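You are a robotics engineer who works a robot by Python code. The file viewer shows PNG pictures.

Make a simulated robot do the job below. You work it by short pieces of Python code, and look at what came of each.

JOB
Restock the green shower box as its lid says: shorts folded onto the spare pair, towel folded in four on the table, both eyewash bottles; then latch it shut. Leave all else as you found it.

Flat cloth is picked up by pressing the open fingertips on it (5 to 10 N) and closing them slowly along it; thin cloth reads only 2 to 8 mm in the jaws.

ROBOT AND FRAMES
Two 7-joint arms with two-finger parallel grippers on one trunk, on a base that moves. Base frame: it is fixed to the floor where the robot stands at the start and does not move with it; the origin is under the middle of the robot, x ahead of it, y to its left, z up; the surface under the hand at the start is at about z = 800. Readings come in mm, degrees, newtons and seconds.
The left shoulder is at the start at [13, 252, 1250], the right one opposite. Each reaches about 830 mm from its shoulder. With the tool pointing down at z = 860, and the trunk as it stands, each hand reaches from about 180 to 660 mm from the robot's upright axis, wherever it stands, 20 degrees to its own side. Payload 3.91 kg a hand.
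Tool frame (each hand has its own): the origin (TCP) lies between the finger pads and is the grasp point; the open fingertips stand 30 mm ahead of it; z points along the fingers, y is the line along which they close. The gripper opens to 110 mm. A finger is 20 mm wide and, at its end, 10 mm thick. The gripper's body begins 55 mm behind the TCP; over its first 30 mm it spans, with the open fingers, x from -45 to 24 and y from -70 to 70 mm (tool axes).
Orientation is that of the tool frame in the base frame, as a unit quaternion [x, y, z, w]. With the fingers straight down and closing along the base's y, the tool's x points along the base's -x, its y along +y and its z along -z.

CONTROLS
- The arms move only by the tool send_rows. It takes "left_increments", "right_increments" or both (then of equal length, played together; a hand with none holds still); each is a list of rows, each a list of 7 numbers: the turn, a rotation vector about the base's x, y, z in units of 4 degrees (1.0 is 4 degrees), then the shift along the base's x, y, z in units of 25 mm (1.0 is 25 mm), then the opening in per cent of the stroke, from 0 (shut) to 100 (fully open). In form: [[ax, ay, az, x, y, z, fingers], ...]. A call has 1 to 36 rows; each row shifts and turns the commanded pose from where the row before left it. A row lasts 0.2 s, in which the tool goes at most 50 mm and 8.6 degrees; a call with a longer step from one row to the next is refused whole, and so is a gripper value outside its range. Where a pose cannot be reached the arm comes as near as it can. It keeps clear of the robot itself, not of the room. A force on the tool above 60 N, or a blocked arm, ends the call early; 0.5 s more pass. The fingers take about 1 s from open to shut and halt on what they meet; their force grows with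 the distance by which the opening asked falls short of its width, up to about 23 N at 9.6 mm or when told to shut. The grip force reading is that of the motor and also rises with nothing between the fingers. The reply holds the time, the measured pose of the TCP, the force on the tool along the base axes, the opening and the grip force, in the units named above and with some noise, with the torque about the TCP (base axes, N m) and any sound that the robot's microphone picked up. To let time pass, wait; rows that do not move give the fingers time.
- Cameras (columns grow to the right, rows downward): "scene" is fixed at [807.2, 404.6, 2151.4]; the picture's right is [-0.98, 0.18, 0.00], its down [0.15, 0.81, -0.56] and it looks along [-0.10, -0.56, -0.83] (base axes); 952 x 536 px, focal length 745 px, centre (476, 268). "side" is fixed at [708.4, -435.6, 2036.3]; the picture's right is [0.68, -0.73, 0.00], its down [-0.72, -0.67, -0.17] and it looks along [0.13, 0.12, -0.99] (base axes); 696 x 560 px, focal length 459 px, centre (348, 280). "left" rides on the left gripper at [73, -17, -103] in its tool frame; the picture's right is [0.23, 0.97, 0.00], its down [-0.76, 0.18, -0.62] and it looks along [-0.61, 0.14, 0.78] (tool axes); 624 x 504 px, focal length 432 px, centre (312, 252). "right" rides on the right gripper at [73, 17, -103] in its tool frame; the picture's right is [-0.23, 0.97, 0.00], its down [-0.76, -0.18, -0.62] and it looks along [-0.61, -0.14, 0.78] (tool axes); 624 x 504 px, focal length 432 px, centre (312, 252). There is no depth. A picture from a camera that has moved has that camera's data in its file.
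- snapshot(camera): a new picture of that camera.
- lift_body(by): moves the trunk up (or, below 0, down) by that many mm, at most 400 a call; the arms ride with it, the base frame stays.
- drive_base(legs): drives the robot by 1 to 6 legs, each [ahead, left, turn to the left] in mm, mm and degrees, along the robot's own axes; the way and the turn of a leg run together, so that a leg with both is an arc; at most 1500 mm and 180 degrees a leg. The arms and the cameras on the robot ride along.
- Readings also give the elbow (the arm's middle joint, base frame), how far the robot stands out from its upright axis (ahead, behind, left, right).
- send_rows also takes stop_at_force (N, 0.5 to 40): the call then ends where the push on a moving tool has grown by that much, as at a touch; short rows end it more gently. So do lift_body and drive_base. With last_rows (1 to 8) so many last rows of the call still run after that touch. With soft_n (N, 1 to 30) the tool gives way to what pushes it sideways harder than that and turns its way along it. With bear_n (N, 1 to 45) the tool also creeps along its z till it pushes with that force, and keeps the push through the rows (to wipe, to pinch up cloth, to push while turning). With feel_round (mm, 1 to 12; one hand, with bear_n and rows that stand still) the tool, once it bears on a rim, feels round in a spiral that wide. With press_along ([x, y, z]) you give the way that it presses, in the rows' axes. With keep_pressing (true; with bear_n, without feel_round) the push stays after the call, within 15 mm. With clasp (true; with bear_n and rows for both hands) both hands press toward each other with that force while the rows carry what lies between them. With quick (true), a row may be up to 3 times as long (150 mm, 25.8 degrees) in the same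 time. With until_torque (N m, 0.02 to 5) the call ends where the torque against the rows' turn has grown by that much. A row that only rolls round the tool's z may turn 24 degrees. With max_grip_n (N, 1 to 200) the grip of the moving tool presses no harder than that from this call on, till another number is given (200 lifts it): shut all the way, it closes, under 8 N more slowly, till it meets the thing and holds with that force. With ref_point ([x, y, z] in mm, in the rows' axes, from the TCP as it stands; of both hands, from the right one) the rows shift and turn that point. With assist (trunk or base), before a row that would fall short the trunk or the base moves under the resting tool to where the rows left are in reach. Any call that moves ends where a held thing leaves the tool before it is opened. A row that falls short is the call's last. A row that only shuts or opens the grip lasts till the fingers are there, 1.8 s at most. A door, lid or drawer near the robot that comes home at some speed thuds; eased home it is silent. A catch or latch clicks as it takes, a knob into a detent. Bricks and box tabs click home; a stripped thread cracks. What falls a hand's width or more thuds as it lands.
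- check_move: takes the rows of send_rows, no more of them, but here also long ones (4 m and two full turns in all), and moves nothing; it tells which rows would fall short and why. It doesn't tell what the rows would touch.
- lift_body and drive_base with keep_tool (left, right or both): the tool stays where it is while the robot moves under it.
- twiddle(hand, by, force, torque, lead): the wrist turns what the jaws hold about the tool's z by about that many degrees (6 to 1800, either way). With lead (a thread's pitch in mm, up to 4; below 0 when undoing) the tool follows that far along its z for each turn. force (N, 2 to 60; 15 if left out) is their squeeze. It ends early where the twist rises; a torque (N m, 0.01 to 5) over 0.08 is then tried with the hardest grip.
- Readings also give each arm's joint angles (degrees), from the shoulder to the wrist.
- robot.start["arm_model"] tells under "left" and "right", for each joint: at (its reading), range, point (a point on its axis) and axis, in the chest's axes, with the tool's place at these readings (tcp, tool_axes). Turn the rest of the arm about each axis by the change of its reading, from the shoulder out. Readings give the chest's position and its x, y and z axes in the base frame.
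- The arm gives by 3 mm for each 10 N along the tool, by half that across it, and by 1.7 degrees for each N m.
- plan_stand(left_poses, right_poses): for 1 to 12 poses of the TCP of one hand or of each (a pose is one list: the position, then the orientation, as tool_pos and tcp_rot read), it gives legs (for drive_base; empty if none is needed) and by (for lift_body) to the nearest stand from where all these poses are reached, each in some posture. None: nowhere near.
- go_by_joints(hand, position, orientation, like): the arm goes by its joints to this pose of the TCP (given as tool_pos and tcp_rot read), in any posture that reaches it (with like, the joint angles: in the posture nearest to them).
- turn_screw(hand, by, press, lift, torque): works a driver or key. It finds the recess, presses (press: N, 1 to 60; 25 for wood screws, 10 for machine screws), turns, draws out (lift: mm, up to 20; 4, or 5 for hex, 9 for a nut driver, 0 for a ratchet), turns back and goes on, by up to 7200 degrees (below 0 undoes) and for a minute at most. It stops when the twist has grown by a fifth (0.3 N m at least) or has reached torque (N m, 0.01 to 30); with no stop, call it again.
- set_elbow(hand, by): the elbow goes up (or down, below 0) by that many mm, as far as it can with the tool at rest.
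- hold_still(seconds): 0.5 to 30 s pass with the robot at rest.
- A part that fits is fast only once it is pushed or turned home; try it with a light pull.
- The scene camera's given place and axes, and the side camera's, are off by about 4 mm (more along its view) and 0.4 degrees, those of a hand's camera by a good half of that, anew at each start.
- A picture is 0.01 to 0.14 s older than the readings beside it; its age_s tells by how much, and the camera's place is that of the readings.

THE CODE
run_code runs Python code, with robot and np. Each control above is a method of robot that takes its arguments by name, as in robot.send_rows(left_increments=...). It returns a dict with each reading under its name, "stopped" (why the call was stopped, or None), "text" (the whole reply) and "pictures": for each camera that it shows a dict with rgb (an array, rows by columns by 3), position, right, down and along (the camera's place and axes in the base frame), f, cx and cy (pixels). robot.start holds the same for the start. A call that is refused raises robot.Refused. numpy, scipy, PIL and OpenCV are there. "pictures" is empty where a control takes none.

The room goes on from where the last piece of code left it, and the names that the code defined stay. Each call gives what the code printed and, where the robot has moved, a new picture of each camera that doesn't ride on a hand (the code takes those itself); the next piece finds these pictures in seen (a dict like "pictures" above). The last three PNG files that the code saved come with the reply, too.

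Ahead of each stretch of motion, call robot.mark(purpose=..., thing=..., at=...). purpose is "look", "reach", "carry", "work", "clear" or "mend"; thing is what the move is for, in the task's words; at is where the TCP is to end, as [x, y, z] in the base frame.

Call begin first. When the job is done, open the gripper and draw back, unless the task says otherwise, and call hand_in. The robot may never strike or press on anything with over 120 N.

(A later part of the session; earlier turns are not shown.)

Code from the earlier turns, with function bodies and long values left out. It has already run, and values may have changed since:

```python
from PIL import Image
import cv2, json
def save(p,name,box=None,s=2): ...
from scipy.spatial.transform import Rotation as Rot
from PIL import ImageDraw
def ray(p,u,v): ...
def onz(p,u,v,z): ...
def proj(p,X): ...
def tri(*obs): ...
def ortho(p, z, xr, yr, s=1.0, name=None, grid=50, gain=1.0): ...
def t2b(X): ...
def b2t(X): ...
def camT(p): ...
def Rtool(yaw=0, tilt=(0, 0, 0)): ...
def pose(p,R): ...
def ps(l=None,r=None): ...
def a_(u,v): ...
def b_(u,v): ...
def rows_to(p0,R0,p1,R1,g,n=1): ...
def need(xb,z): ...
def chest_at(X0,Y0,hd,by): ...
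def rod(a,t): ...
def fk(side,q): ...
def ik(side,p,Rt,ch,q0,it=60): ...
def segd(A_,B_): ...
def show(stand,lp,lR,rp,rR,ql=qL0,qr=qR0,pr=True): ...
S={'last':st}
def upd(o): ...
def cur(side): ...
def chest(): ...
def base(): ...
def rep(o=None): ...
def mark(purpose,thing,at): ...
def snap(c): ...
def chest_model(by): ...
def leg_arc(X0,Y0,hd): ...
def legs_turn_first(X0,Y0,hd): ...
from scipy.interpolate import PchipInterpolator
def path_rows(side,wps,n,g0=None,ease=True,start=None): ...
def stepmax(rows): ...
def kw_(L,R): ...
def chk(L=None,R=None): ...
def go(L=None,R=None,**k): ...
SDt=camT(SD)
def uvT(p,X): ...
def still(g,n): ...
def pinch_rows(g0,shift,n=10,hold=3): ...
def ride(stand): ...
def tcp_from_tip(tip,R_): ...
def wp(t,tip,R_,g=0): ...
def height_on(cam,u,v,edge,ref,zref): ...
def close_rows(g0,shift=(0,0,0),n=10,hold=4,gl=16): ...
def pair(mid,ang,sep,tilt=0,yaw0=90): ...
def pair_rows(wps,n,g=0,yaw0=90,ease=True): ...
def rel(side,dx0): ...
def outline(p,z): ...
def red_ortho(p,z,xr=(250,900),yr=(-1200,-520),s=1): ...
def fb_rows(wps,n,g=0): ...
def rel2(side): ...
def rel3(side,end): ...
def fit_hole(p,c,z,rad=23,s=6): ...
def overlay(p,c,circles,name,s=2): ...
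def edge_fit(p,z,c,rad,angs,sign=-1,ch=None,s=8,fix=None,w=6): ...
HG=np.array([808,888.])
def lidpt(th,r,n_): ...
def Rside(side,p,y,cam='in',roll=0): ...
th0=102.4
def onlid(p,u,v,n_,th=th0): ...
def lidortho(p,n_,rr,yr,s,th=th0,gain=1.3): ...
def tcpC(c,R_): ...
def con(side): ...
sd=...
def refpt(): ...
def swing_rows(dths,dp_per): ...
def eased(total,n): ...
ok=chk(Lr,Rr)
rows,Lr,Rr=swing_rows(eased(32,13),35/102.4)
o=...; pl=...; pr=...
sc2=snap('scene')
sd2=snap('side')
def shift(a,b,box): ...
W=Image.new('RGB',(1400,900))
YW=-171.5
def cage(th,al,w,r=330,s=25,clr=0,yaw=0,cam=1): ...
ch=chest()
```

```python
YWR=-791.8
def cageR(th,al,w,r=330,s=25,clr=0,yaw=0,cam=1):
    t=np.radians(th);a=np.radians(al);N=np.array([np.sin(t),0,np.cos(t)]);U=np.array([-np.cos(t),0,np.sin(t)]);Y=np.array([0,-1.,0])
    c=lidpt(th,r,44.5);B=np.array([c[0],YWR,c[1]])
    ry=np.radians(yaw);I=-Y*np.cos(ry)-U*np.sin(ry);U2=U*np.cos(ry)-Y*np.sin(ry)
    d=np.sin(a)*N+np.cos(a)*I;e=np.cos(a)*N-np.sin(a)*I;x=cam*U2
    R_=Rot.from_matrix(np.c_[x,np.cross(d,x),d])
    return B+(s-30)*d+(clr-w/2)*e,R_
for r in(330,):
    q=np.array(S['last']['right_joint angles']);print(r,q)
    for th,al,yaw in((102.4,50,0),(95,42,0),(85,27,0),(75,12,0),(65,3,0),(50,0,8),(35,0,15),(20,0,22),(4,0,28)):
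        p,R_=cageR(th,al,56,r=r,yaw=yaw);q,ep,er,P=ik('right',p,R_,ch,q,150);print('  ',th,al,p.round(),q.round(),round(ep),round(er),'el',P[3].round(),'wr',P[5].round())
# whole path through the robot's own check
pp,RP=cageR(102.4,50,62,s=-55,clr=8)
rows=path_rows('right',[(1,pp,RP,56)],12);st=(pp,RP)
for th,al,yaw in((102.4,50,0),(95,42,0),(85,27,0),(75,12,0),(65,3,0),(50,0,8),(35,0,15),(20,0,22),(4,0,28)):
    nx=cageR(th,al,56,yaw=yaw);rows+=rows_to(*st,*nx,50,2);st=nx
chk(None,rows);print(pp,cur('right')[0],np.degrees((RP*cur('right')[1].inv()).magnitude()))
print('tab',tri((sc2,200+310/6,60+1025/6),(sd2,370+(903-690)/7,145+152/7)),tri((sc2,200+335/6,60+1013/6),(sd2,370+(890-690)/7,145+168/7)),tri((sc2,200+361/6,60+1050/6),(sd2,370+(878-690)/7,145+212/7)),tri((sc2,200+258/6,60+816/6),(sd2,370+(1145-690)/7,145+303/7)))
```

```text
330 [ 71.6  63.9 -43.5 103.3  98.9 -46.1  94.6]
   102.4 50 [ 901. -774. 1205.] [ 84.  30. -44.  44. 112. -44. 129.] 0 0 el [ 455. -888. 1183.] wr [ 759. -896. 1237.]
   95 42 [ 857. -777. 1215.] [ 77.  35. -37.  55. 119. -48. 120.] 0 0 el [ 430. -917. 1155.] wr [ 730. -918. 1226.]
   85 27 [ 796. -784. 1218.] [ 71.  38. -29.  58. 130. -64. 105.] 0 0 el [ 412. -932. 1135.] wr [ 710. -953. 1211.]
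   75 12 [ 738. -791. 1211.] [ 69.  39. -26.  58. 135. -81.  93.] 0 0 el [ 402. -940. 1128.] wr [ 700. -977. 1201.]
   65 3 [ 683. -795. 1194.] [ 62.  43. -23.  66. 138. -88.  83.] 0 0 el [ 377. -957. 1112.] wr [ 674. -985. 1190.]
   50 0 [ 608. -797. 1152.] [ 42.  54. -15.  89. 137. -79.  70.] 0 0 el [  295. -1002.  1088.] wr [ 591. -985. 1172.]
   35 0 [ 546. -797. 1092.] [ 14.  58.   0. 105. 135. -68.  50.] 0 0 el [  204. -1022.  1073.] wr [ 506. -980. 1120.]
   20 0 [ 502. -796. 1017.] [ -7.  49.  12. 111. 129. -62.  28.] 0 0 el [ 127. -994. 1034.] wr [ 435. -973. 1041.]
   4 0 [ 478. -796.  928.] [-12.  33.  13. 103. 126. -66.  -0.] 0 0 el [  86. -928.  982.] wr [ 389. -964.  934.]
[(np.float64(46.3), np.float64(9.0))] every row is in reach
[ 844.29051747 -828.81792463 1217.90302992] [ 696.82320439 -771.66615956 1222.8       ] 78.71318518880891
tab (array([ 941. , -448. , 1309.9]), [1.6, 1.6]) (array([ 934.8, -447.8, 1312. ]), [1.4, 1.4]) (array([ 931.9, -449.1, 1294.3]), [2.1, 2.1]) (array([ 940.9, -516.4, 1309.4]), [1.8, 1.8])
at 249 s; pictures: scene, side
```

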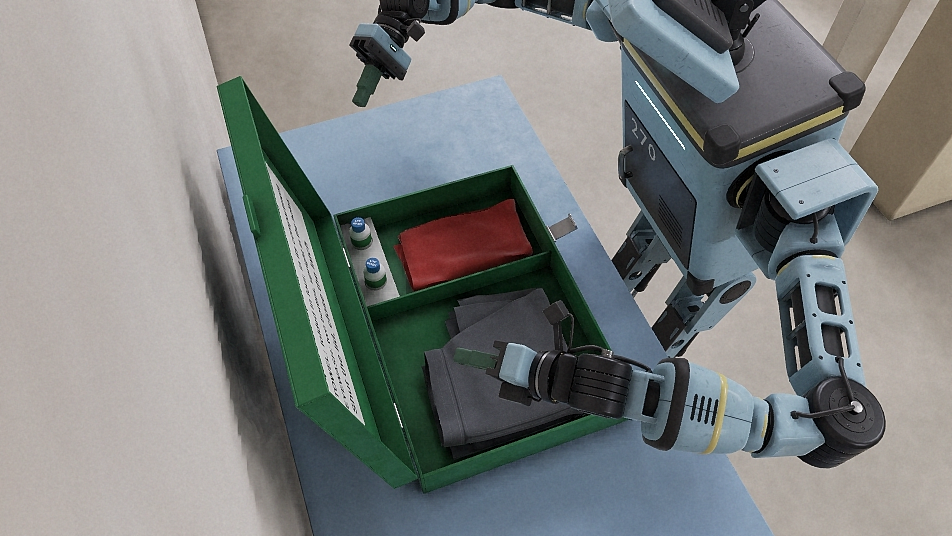

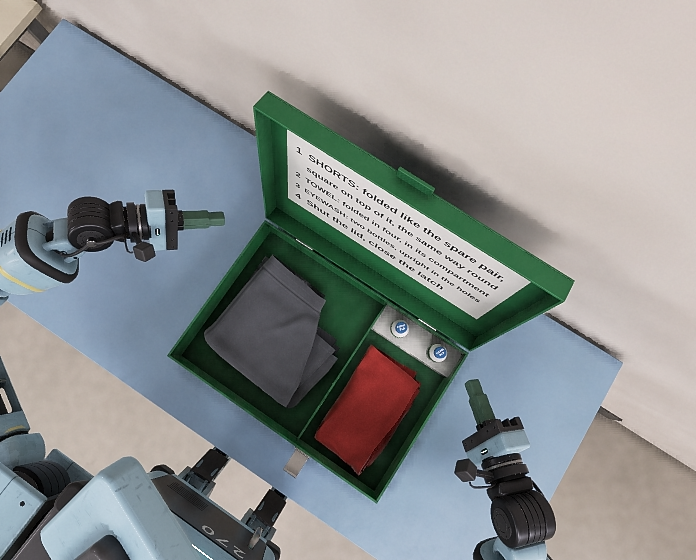

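```python
RLv=Rtool(180,(0,0,0));print(RLv.as_matrix().round(2),np.degrees((RLv*cur('left')[1].inv()).magnitude()))
pp,RP=cageR(102.4,50,62,s=-25,clr=8)
mark('mend','lid',cageR(102.4,50,62,s=25,clr=8)[0])
n=16
p1,_=cageR(102.4,50,62,s=-70,clr=8)
R1=path_rows('right',[(0.78,p1,RP,56),(1,pp,RP,56)],n)
L1=path_rows('left',[(1,(500,-55,1110),RLv,60)],n)
ok=chk(L1,R1)
q=ik('left',(500,-55,1110),RLv,ch,np.array(S['last']['left_joint angles']),150);print(q[0].round(),q[1:3],q[3][3].round())
q=ik('left',(373,-482,960),RLv,ch,q[0],150);print(q[0].round(),q[1:3],q[3][3].round())
if ok and max(stepmax(L1)[1],stepmax(R1)[1])<8.55:
    o=go(L1,R1)
    pr=snap('right');save(pr,'r.png',s=1.5)
```

```text
[[ 1. -0.  0.]
 [-0. -1.  0.]
 [-0.  0. -1.]] 126.51275172550933
[(np.float64(20.6), np.float64(9.9)), (np.float64(15.2), np.float64(7.9))] every row is in reach
[106.  83. -86. 117. -85.  98.  34.] (np.float64(0.038995482776326015), np.float64(0.013865603618945349)) [ 232.   91. 1255.]
[  88.   12.  -99.  127. -107.   88.  116.] (np.float64(0.13892732674560979), np.float64(0.017808176187702588)) [ 483. -194. 1168.]
at 249 s; pictures: scene, side
```

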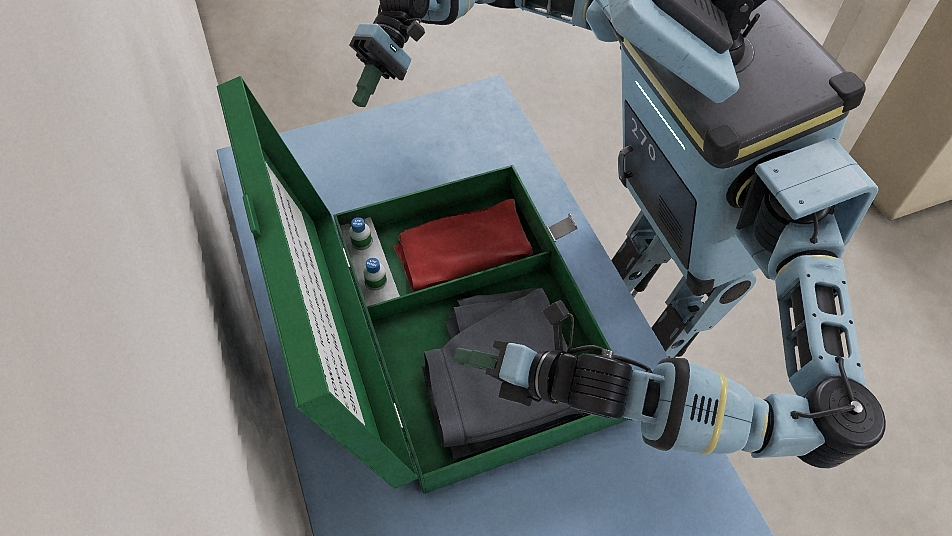

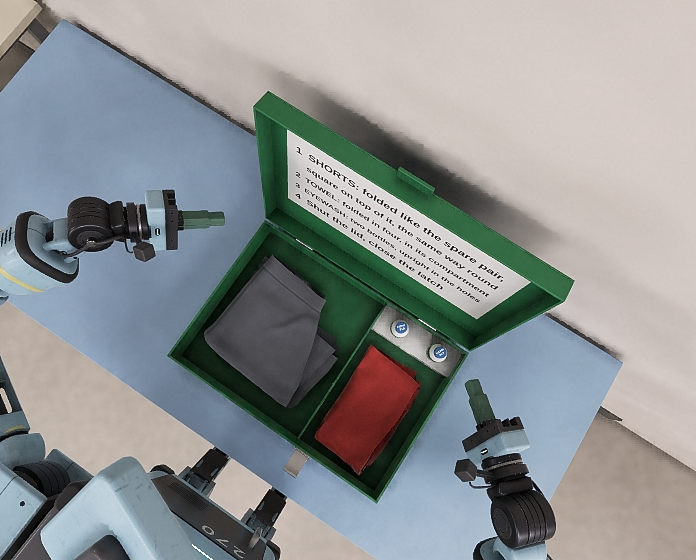

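```python
for nm,Rv in(('cam to robot',Rtool(0,(0,0,0))),('cam forward',RLv)):
    st=cur('left');rows=[]
    for p in((500,-55,1110),(400,-300,1040),(373,-482,990),(373,-482,950),(373,-482,990),(335,-580,960),(335,-580,925),(385,-580,950)):
        rows+=rows_to(*st,p,Rv,60,3);st=(np.array(p,float),Rv)
    print(nm,np.degrees((Rv*cur('left')[1].inv()).magnitude()));chk(rows,None)
save(sc2,'a.png',(520,180,620,260),10);save(sd2,'b.png',(260,430,330,490),12)
```

```text
cam to robot 91.47427877472
[(np.float64(91.2), np.float64(30.5))] left hand would fall short: row 6 (row 6: joint 4 at its end (1 is at the shoulder); short by 35.0 mm and 0.0 degrees; another posture of the arm reaches the last pose; with assist the robot looks for a place from which the rows are in reach)
cam forward 126.51275172550933
[(np.float64(91.2), np.float64(42.2))] left hand would fall short: row 6, 7 (row 6: joint 4 at its end (1 is at the shoulder); short by 35.0 mm and 0.0 degrees; another posture of the arm reaches the last pose; with assist the robot looks for a place from which the rows are in reach)
at 249 s; pictures: scene, side, a.png, b.png
```

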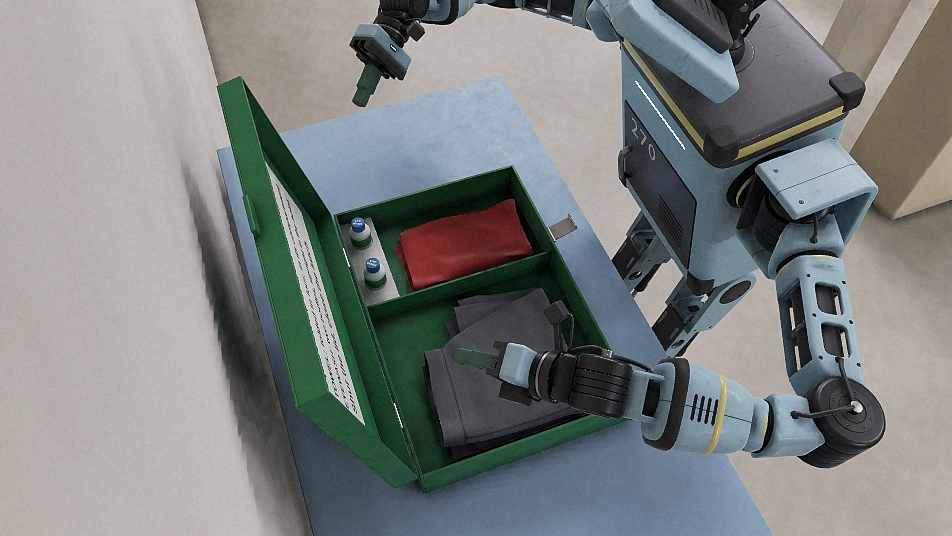

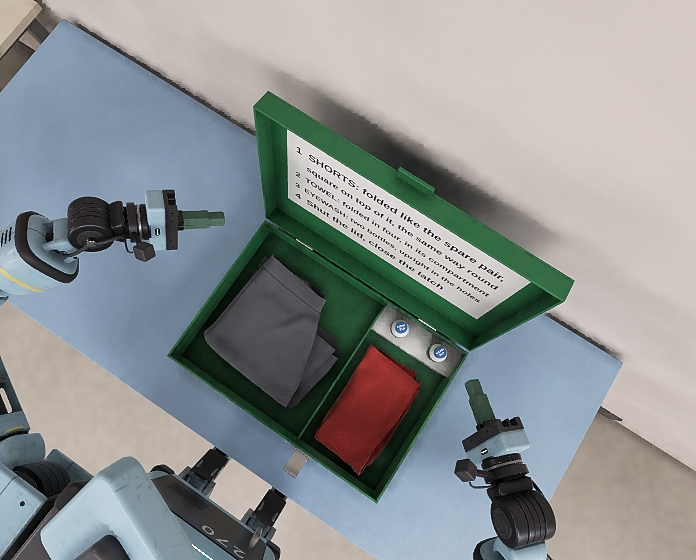

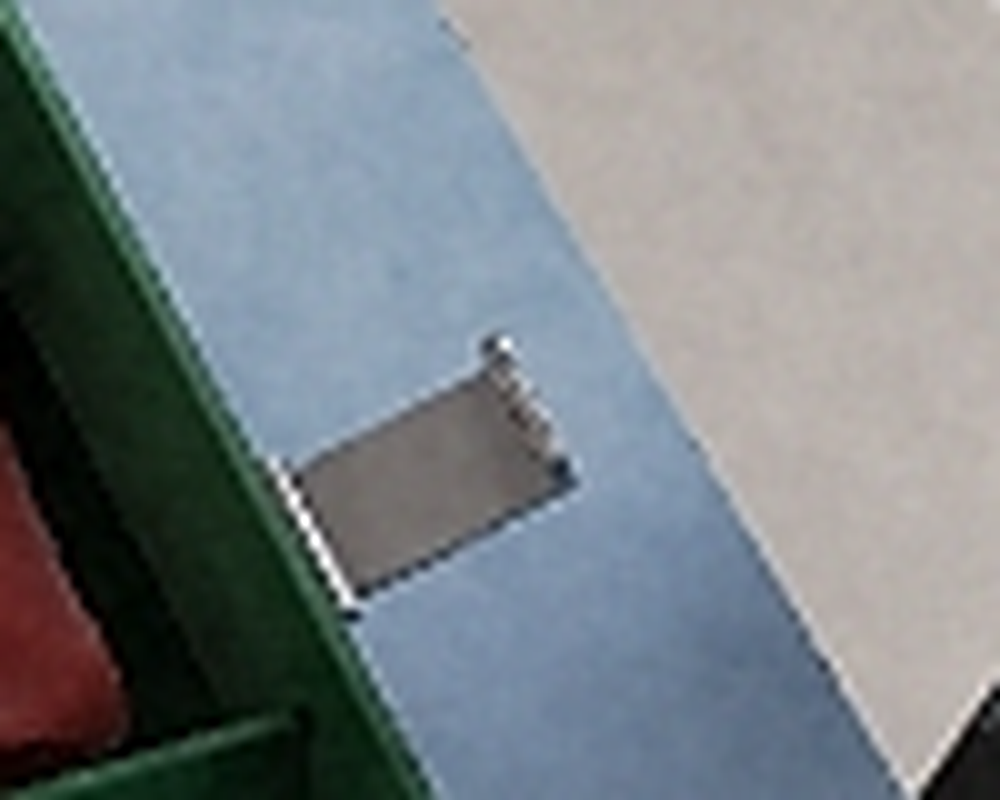

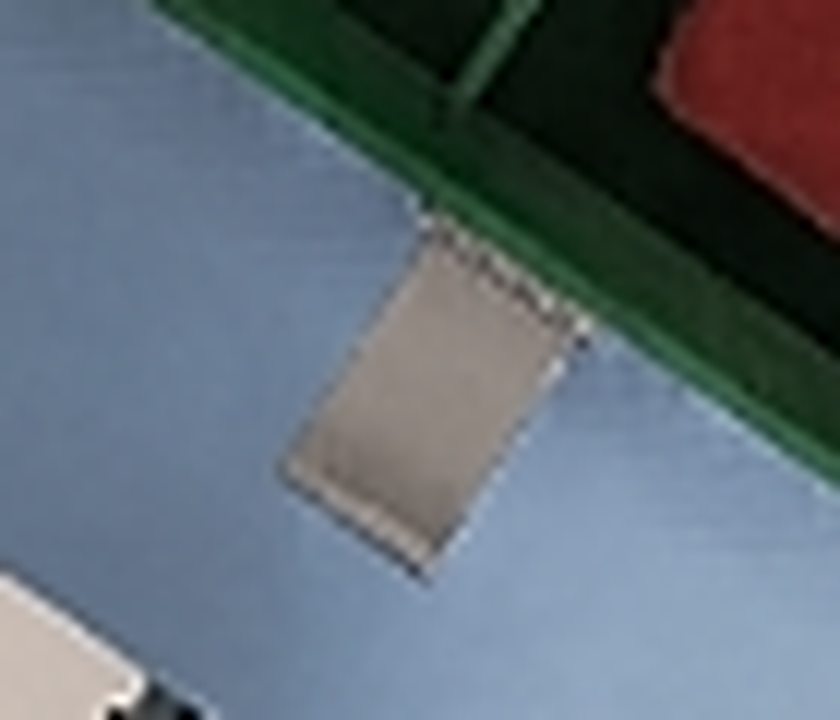

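```python
RLv=Rtool(0,(0,0,0))
mark('mend','lid',cageR(102.4,50,62,s=25,clr=8)[0])
n=16
R1=path_rows('right',[(0.78,p1,RP,56),(1,pp,RP,56)],n)
L1=path_rows('left',[(1,(530,-55,1080),RLv,60)],n)
ok=chk(L1,R1)
if ok and max(stepmax(L1)[1],stepmax(R1)[1])<8.55:
    o=go(L1,R1)
    pr=snap('right');save(pr,'r.png',s=1.5)
    J=Image.open('r.png');d=ImageDraw.Draw(J)
    for n_ in(0,44.5):
        pts=[tuple(proj(pr,np.array([lidpt(th0,r,n_)[0],YWR,lidpt(th0,r,n_)[1]]))*1.5) for r in(150,250,330,380)];d.line(pts,fill=(255,0,0));d.ellipse([pts[2][0]-3,pts[2][1]-3,pts[2][0]+3,pts[2][1]+3],fill=(255,255,0))
    J.save('r.png')
```

```text
[(np.float64(20.1), np.float64(7.1)), (np.float64(15.2), np.float64(7.9))] every row is in reach
t 253.3 stopped: None base [ 142.2 -486.9    0. ] trunk [-499.0, 15.0]
  left [ 530.8  -55.3 1081.2] z [ 0.    0.01 -1.  ] y [0.   1.   0.01] F [-0.4  0.3 -0.2] w 66.7 gf 0.0 q [  96.   78.  -80.  111.  -89.   95. -147.] el [ 258.   84. 1244.]
  right [ 868.3 -810.  1213.2] z [ 0.75  0.65 -0.16] y [ 0.63 -0.76 -0.14] F [-0.7 -0.5 -0.1] w 61.8 gf 0.0 q [ 82.  40. -46.  55. 116. -43. 133.] el [ 425. -935. 1177.]
  >> ["left joints allow a turn about the tool's z of: [20.0, -320.0]", "right joints allow a turn about the tool's z of: [40.0, -300.0]", 'stops so far: 1']
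at 253 s; pictures: scene, side, r.png
```

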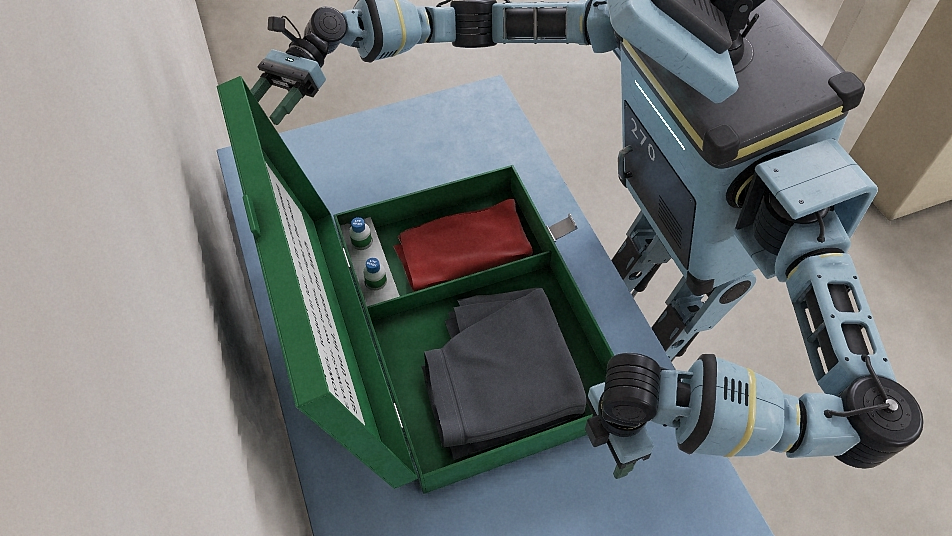

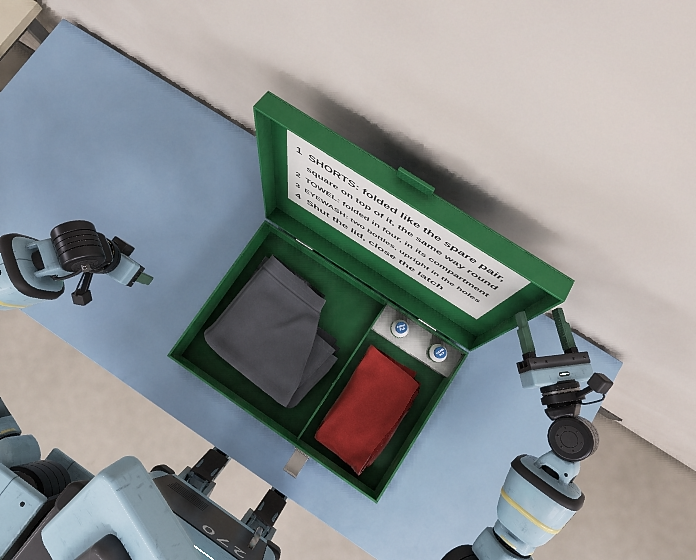

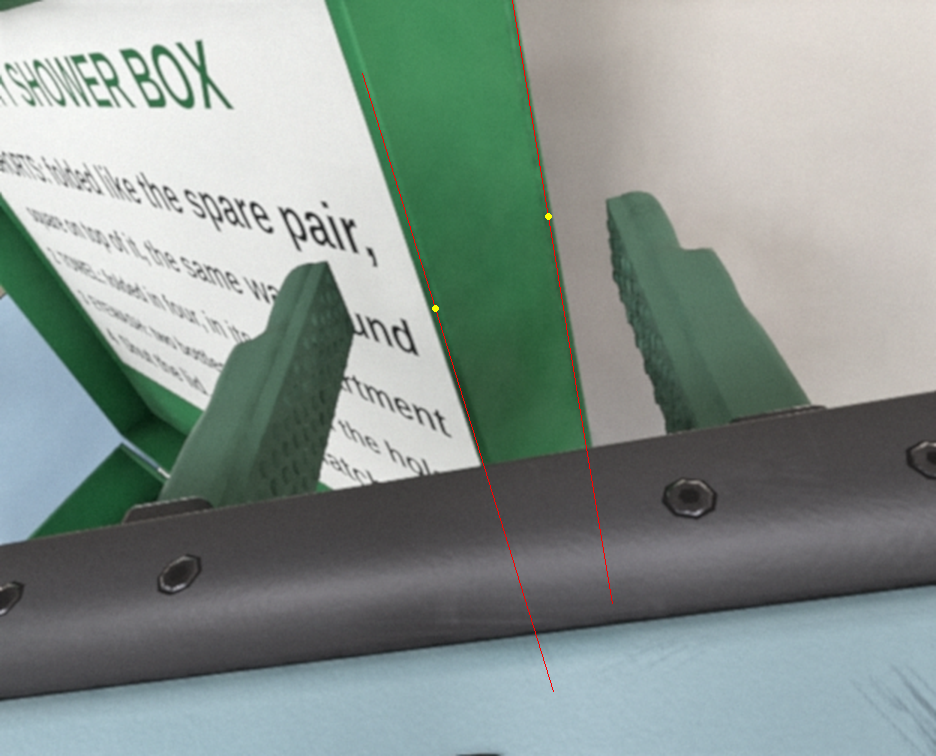

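```python
pe,Re=cageR(102.4,50,58,s=25,clr=5)
R1=path_rows('right',[(1,pe,Re,53)],5)
o=go(None,R1)
if not o['stopped']:
    mark('work','lid',cageR(4,0,52,yaw=25)[0])
    a=cageR(102.4,50,56,s=25,clr=0);b=cageR(97,44,56,s=25)
    R2=path_rows('right',[(0.18,*a,51),(1,*b,51)],7,ease=False)
    o=go(None,R2,stop_at_force=20)
    print(b2t(o['right_moment']))
pr=snap('right');save(pr,'r.png',s=1.5)
sd3=snap('side');print('latch shift',shift(sd2,sd3,(275,440,320,485)))
```

```text
t 254.9 stopped: None base [ 142.2 -486.9    0. ] trunk [-499.0, 15.0]
  left [ 530.9  -55.3 1081.4] z [ 0.    0.01 -1.  ] y [0.   1.   0.01] F [-0.3  0.2 -0.1] w 66.7 gf 0.1 q [  96.   78.  -80.  111.  -89.   95. -147.] el [ 258.   84. 1244.]
  right [ 903.7 -776.7 1203.9] z [ 0.75  0.64 -0.16] y [ 0.63 -0.77 -0.14] F [-0.7 -0.4 -0.2] w 58.9 gf 0.0 q [ 85.  30. -46.  42. 115. -43. 127.] el [ 457. -888. 1186.]
  >> ["right joints allow a turn about the tool's z of: [50.0, -300.0]", 'stops so far: 1']
t 257.0 stopped: None base [ 142.2 -486.9    0. ] trunk [-499.0, 15.0]
  left [ 531.   -55.4 1081.3] z [ 0.    0.01 -1.  ] y [0.   1.   0.01] F [-0.2  0.2  0.1] w 66.7 gf 0.0 q [  96.   78.  -80.  111.  -89.   95. -147.] el [ 258.   84. 1244.]
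  right [ 868.6 -776.3 1214. ] z [ 0.69  0.72 -0.09] y [ 0.71 -0.7  -0.08] F [ 1.1 -1.8  0.6] w 56.3 gf 1.0 q [ 79.  35. -40.  53. 119. -46. 123.] el [ 436. -913. 1164.]
  >> ["right joints allow a turn about the tool's z of: [60.0, -290.0]", 'stops so far: 1']
[ 0.02884526 -0.12675942 -0.01      ]
latch shift [ 0.   -0.13]
at 257 s; pictures: scene, side, r.png
```

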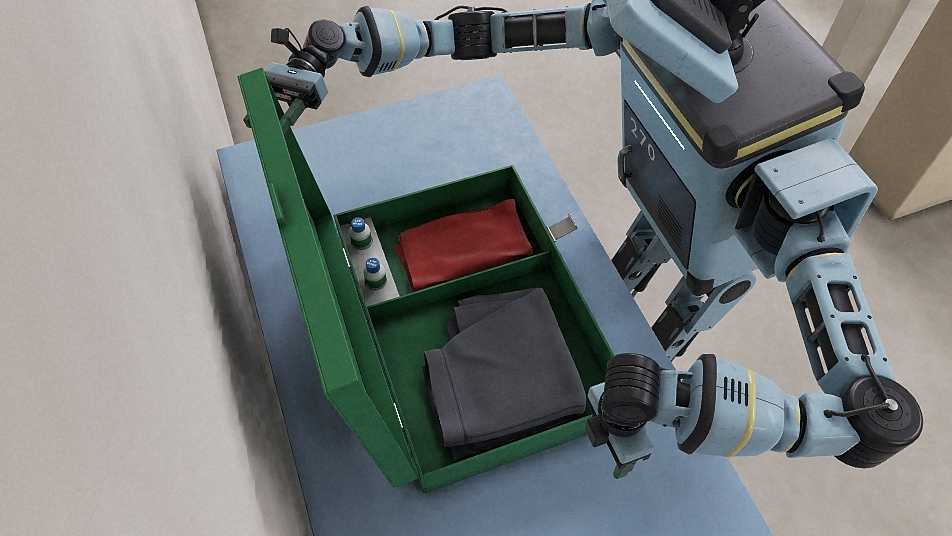

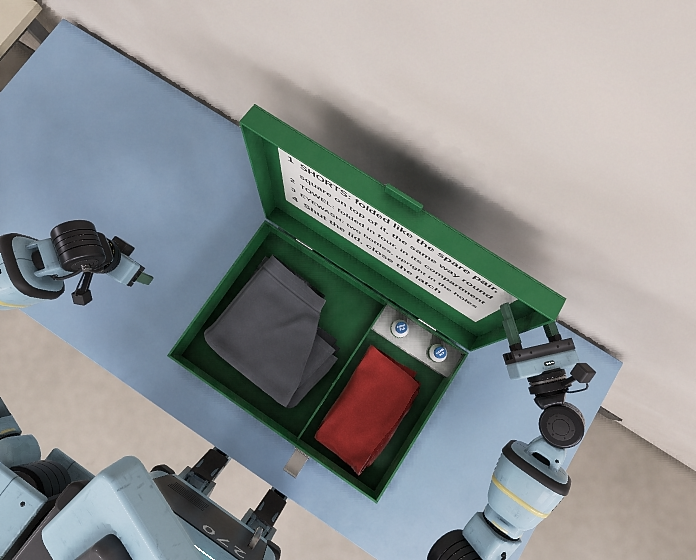

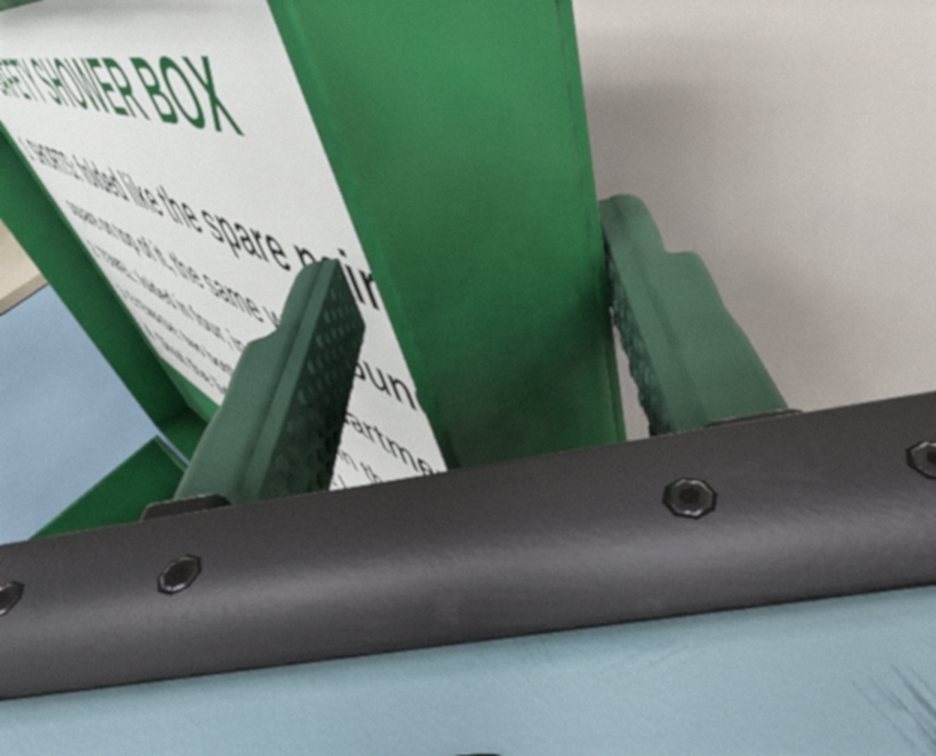

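```python
n=36;u=np.linspace(0,1,n+1);u=0.35*u+0.65*(3*u**2-2*u**3);ths=97+(5.5-97)*u
al=PchipInterpolator([5.5,55,65,75,85,97],[0,0,3,13,27,44])(ths);yw=np.interp(ths,[5.5,62,97],[16,0,0]);ws=np.interp(ths,[5.5,88,97],[50.6,50.6,56])
st=cur('right');R2=[]
for i in range(1,n+1):
    nx=cageR(ths[i],al[i],ws[i],yaw=yw[i]);R2+=rows_to(*st,*nx,46 if ths[i]<93 else 51);st=nx
mark('work','lid',st[0])
if chk(None,R2):
    o=go(None,R2)
    pr=snap('right');save(pr,'r.png',s=1.5);pl=snap('left');save(pl,'l.png',s=1.5)
    sd3=snap('side');print('latch shift',shift(sd2,sd3,(275,455,305,485)))
```

```text
[(np.float64(19.4), np.float64(4.8))] every row is in reach
t 264.7 stopped: None base [ 142.2 -486.9    0. ] trunk [-499.0, 15.0]
  left [ 531.2  -55.7 1081.5] z [ 0.    0.01 -1.  ] y [0.   1.   0.01] F [-0.2  0.3 -0.2] w 66.7 gf 0.0 q [  96.   78.  -80.  111.  -89.   95. -147.] el [ 258.   84. 1243.]
  right [ 480.1 -796.8  936.9] z [ 0.27  0.96 -0.03] y [0.1  0.   0.99] F [-0.5 -1.6 -3.5] w 51.3 gf 3.2 q [ -4.  39.   8.  97. 129. -76.   1.] el [ 125. -951.  990.]
  >> ["right joints allow a turn about the tool's z of: [190.0, -180.0]", 'stops so far: 1']
latch shift [0.19 1.1 ]
at 265 s; pictures: scene, side, r.png, l.png
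```

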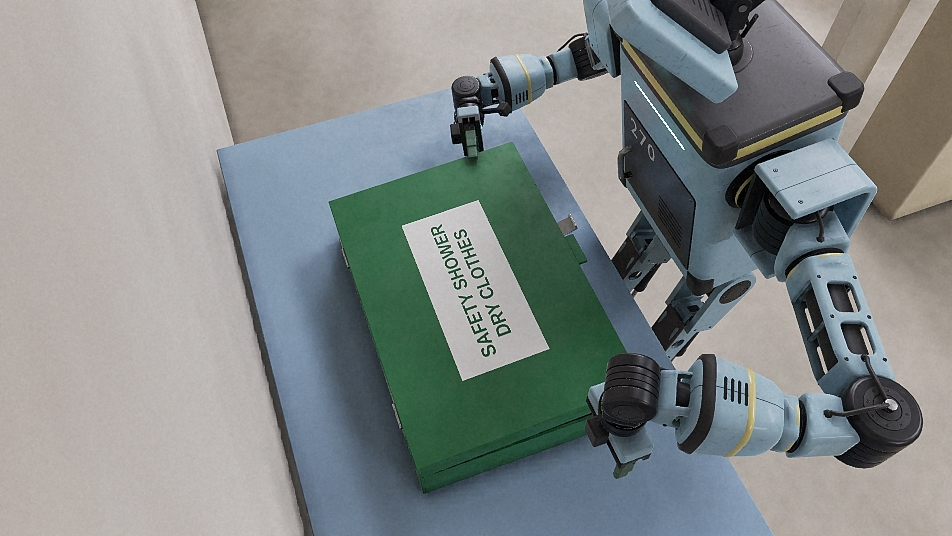

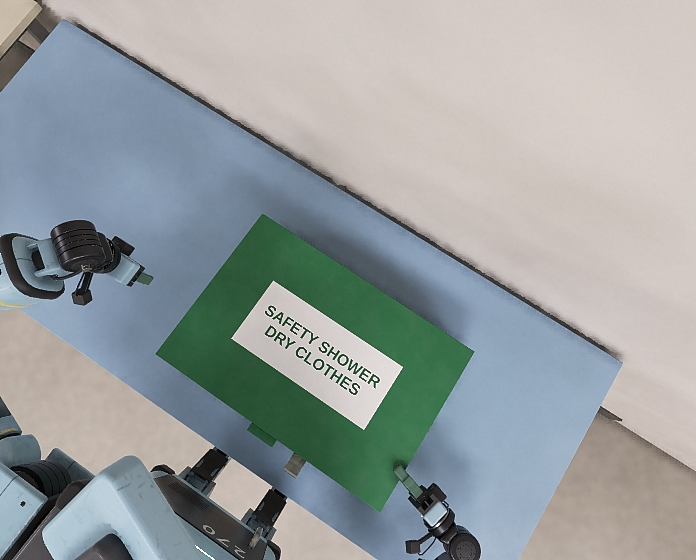

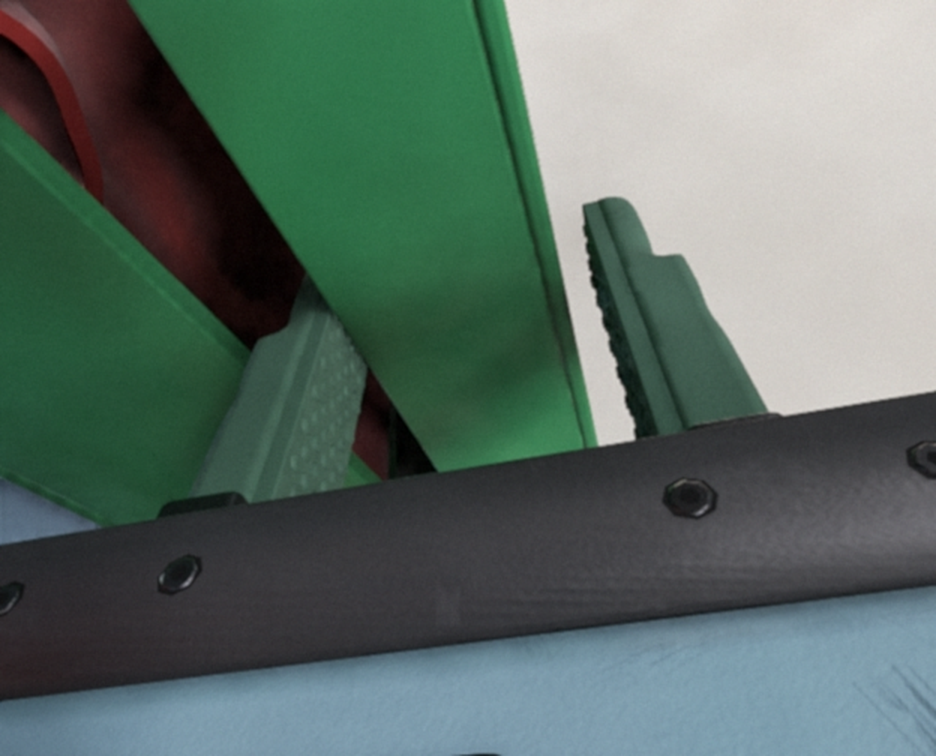

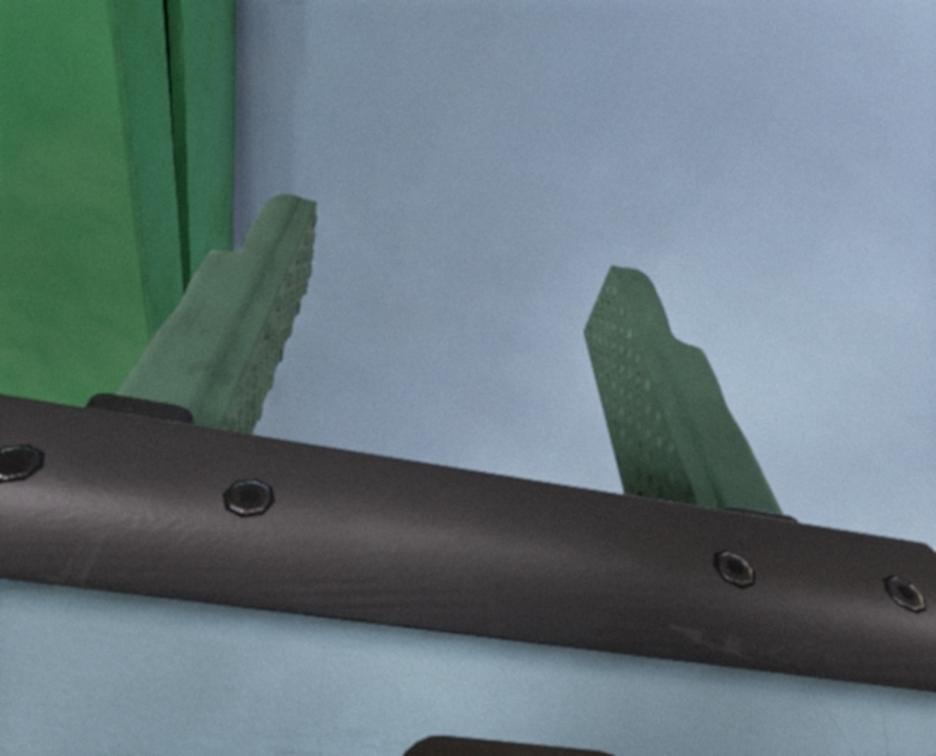

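```python
sc3=snap('scene')
save(sc3,'a.png',(530,200,610,280),10);save(sd3,'b.png',(235,405,315,485),10)
for th in(4,4.5,5):
    for r,n_ in((441,39.5),(423,39.5)):
        c=lidpt(th,r,n_);print(th,r,c.round(1),[((proj(sc3,np.array([c[0],y,c[1]]))-[530,200])*10).round() for y in(-448,-517)],[((proj(sd3,np.array([c[0],y,c[1]]))-[235,405])*10).round() for y in(-448,-517)])
```

```text
4 441 [370.8 958.2] [array([580., 600.]), array([434., 335.])] [array([136., 250.]), array([387., 427.])]
4 423 [388.8 956.9] [array([496., 629.]), array([352., 364.])] [array([183., 180.]), array([433., 356.])]
4.5 441 [371.5 962. ] [array([580., 590.]), array([434., 325.])] [array([134., 250.]), array([386., 427.])]
4.5 423 [389.4 960.6] [array([495., 620.]), array([351., 353.])] [array([181., 180.]), array([433., 356.])]
5 441 [372.1 965.8] [array([579., 579.]), array([433., 314.])] [array([132., 250.]), array([385., 428.])]
5 423 [390.1 964.2] [array([494., 610.]), array([349., 343.])] [array([180., 180.]), array([432., 356.])]
at 265 s; pictures: a.png, b.png
```

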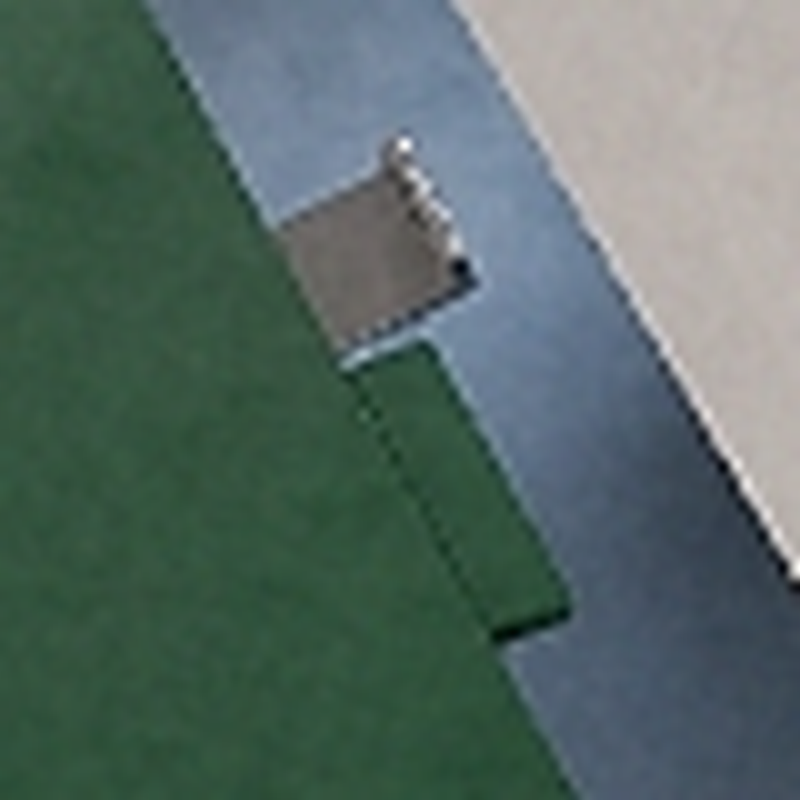

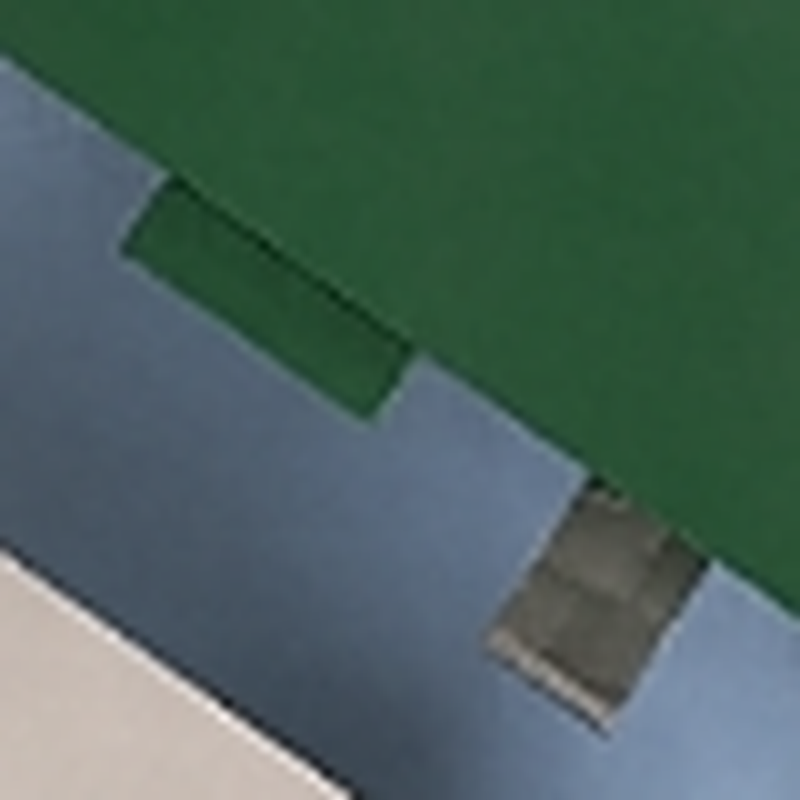

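```python
mark('reach','lid',(376,-481.5,975))
L1=path_rows('left',[(0.45,(490,-290,1050),RLv,80),(0.85,(385,-465,1018),RLv,80),(1,(376,-481.5,1002),RLv,80)],16)
if chk(L1,None):
    o=go(L1,None)
    pl=snap('left');save(pl,'l.png',s=1.5)
    ortho(pl,959,(340,440),(-560,-410),7,'o.png',10,1.5);print(pl['position'])
```

```text
[(np.float64(47.3), np.float64(0.1))] every row is in reach
t 268.4 stopped: None base [ 142.2 -486.9    0. ] trunk [-499.0, 15.0]
  left [ 375.7 -481.3 1001.2] z [-0.  0. -1.] y [0. 1. 0.] F [-0.3  0.2 -0.2] w 86.7 gf 0.0 q [  90.   12.  -93.  129. -101.   92.  -64.] el [ 487. -193. 1185.]
  right [ 480.  -796.1  937.6] z [ 0.27  0.96 -0.03] y [0.1  0.   0.99] F [-0.7  0.  -5.7] w 51.6 gf 2.3 q [ -4.  39.   8.  97. 129. -76.   1.] el [ 125. -950.  991.]
  >> ["left joints allow a turn about the tool's z of: [110.0, -240.0]", 'stops so far: 1']
[ 302.60056533 -498.88527525 1105.5       ]
at 268 s; pictures: scene, side, l.png, o.png
```

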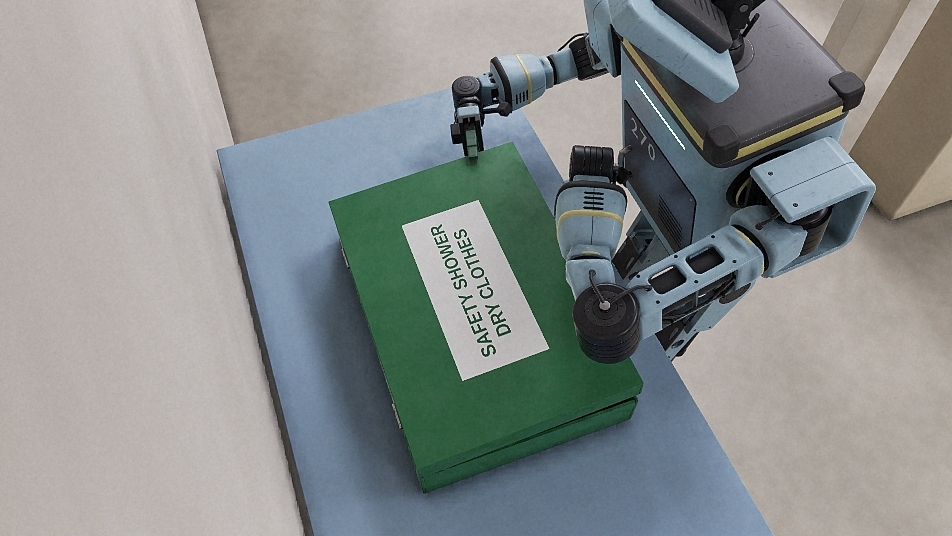

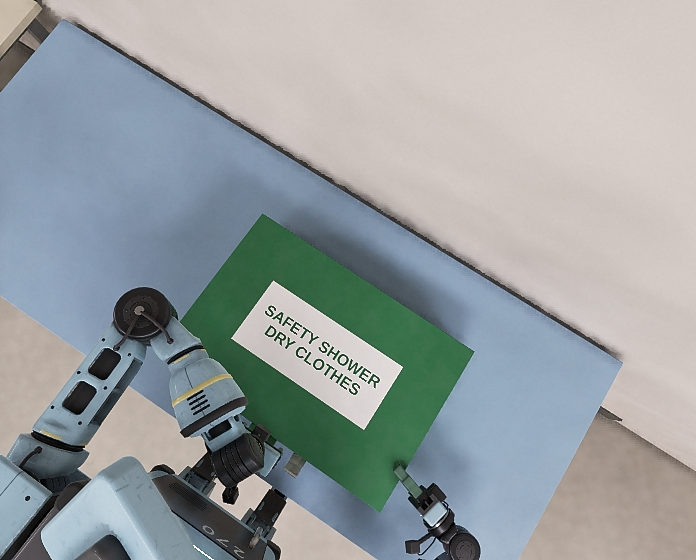

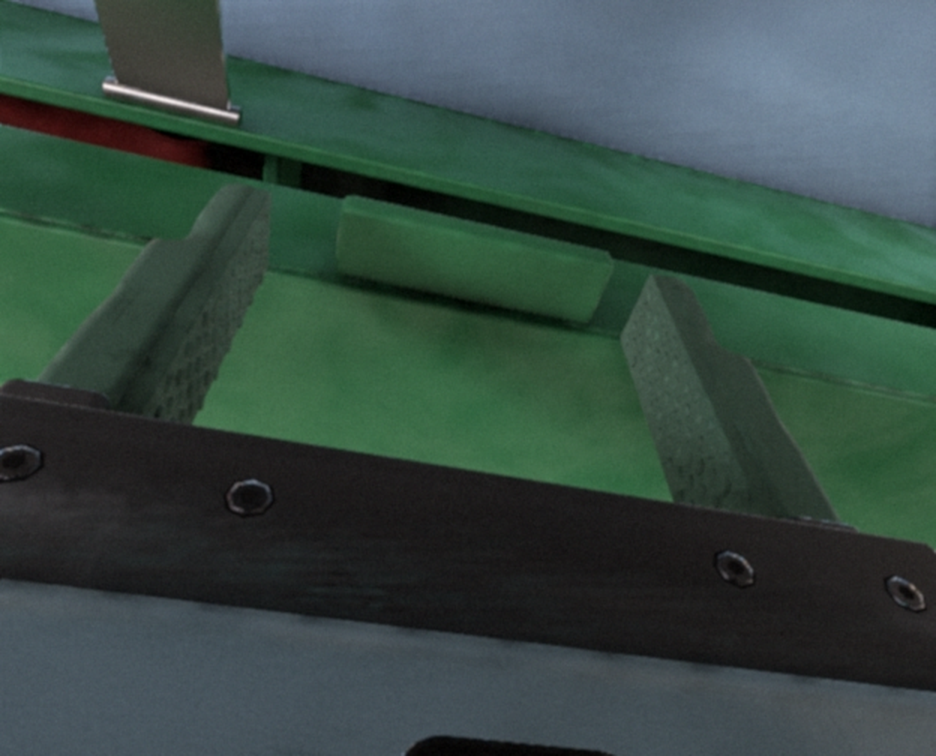

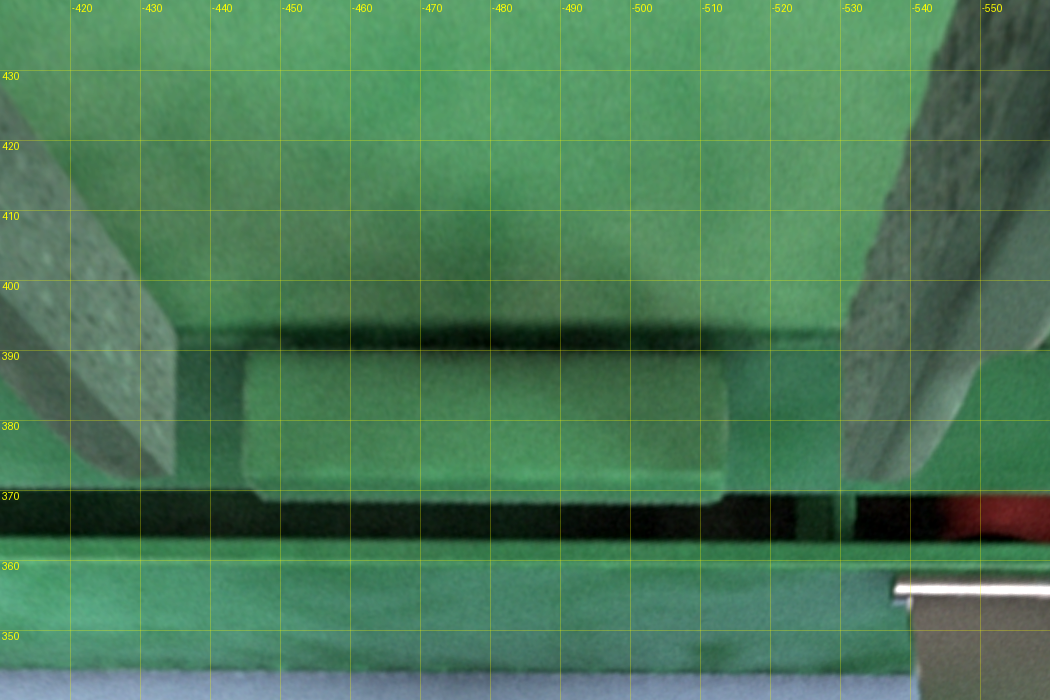

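```python
L1=path_rows('left',[(0.45,(376.5,-476.6,990),RLv,77),(1,(377,-476.6,975),RLv,74)],5)+still(0,3)
o=go(L1,None)
pl2=snap('left');save(pl2,'l.png',s=1.5)
```

```text
t 270.7 stopped: None base [ 142.2 -486.9    0. ] trunk [-499.0, 15.0]
  left [ 377.6 -476.5  975. ] z [-0. -0. -1.] y [-0.  1. -0.] F [-1.   0.4 -0.1] w 69.9 gf 22.9 q [  88.   14.  -96.  128. -106.   90.  -65.] el [ 483. -186. 1171.]
  right [ 480.  -796.1  937.7] z [ 0.27  0.96 -0.03] y [0.1  0.   0.99] F [-0.5 -0.  -5.2] w 51.3 gf 1.9 q [ -4.  39.   8.  97. 129. -76.   1.] el [ 125. -950.  991.]
  >> ["left joints allow a turn about the tool's z of: [110.0, -240.0]", 'stops so far: 1']
at 271 s; pictures: scene, side, l.png
```

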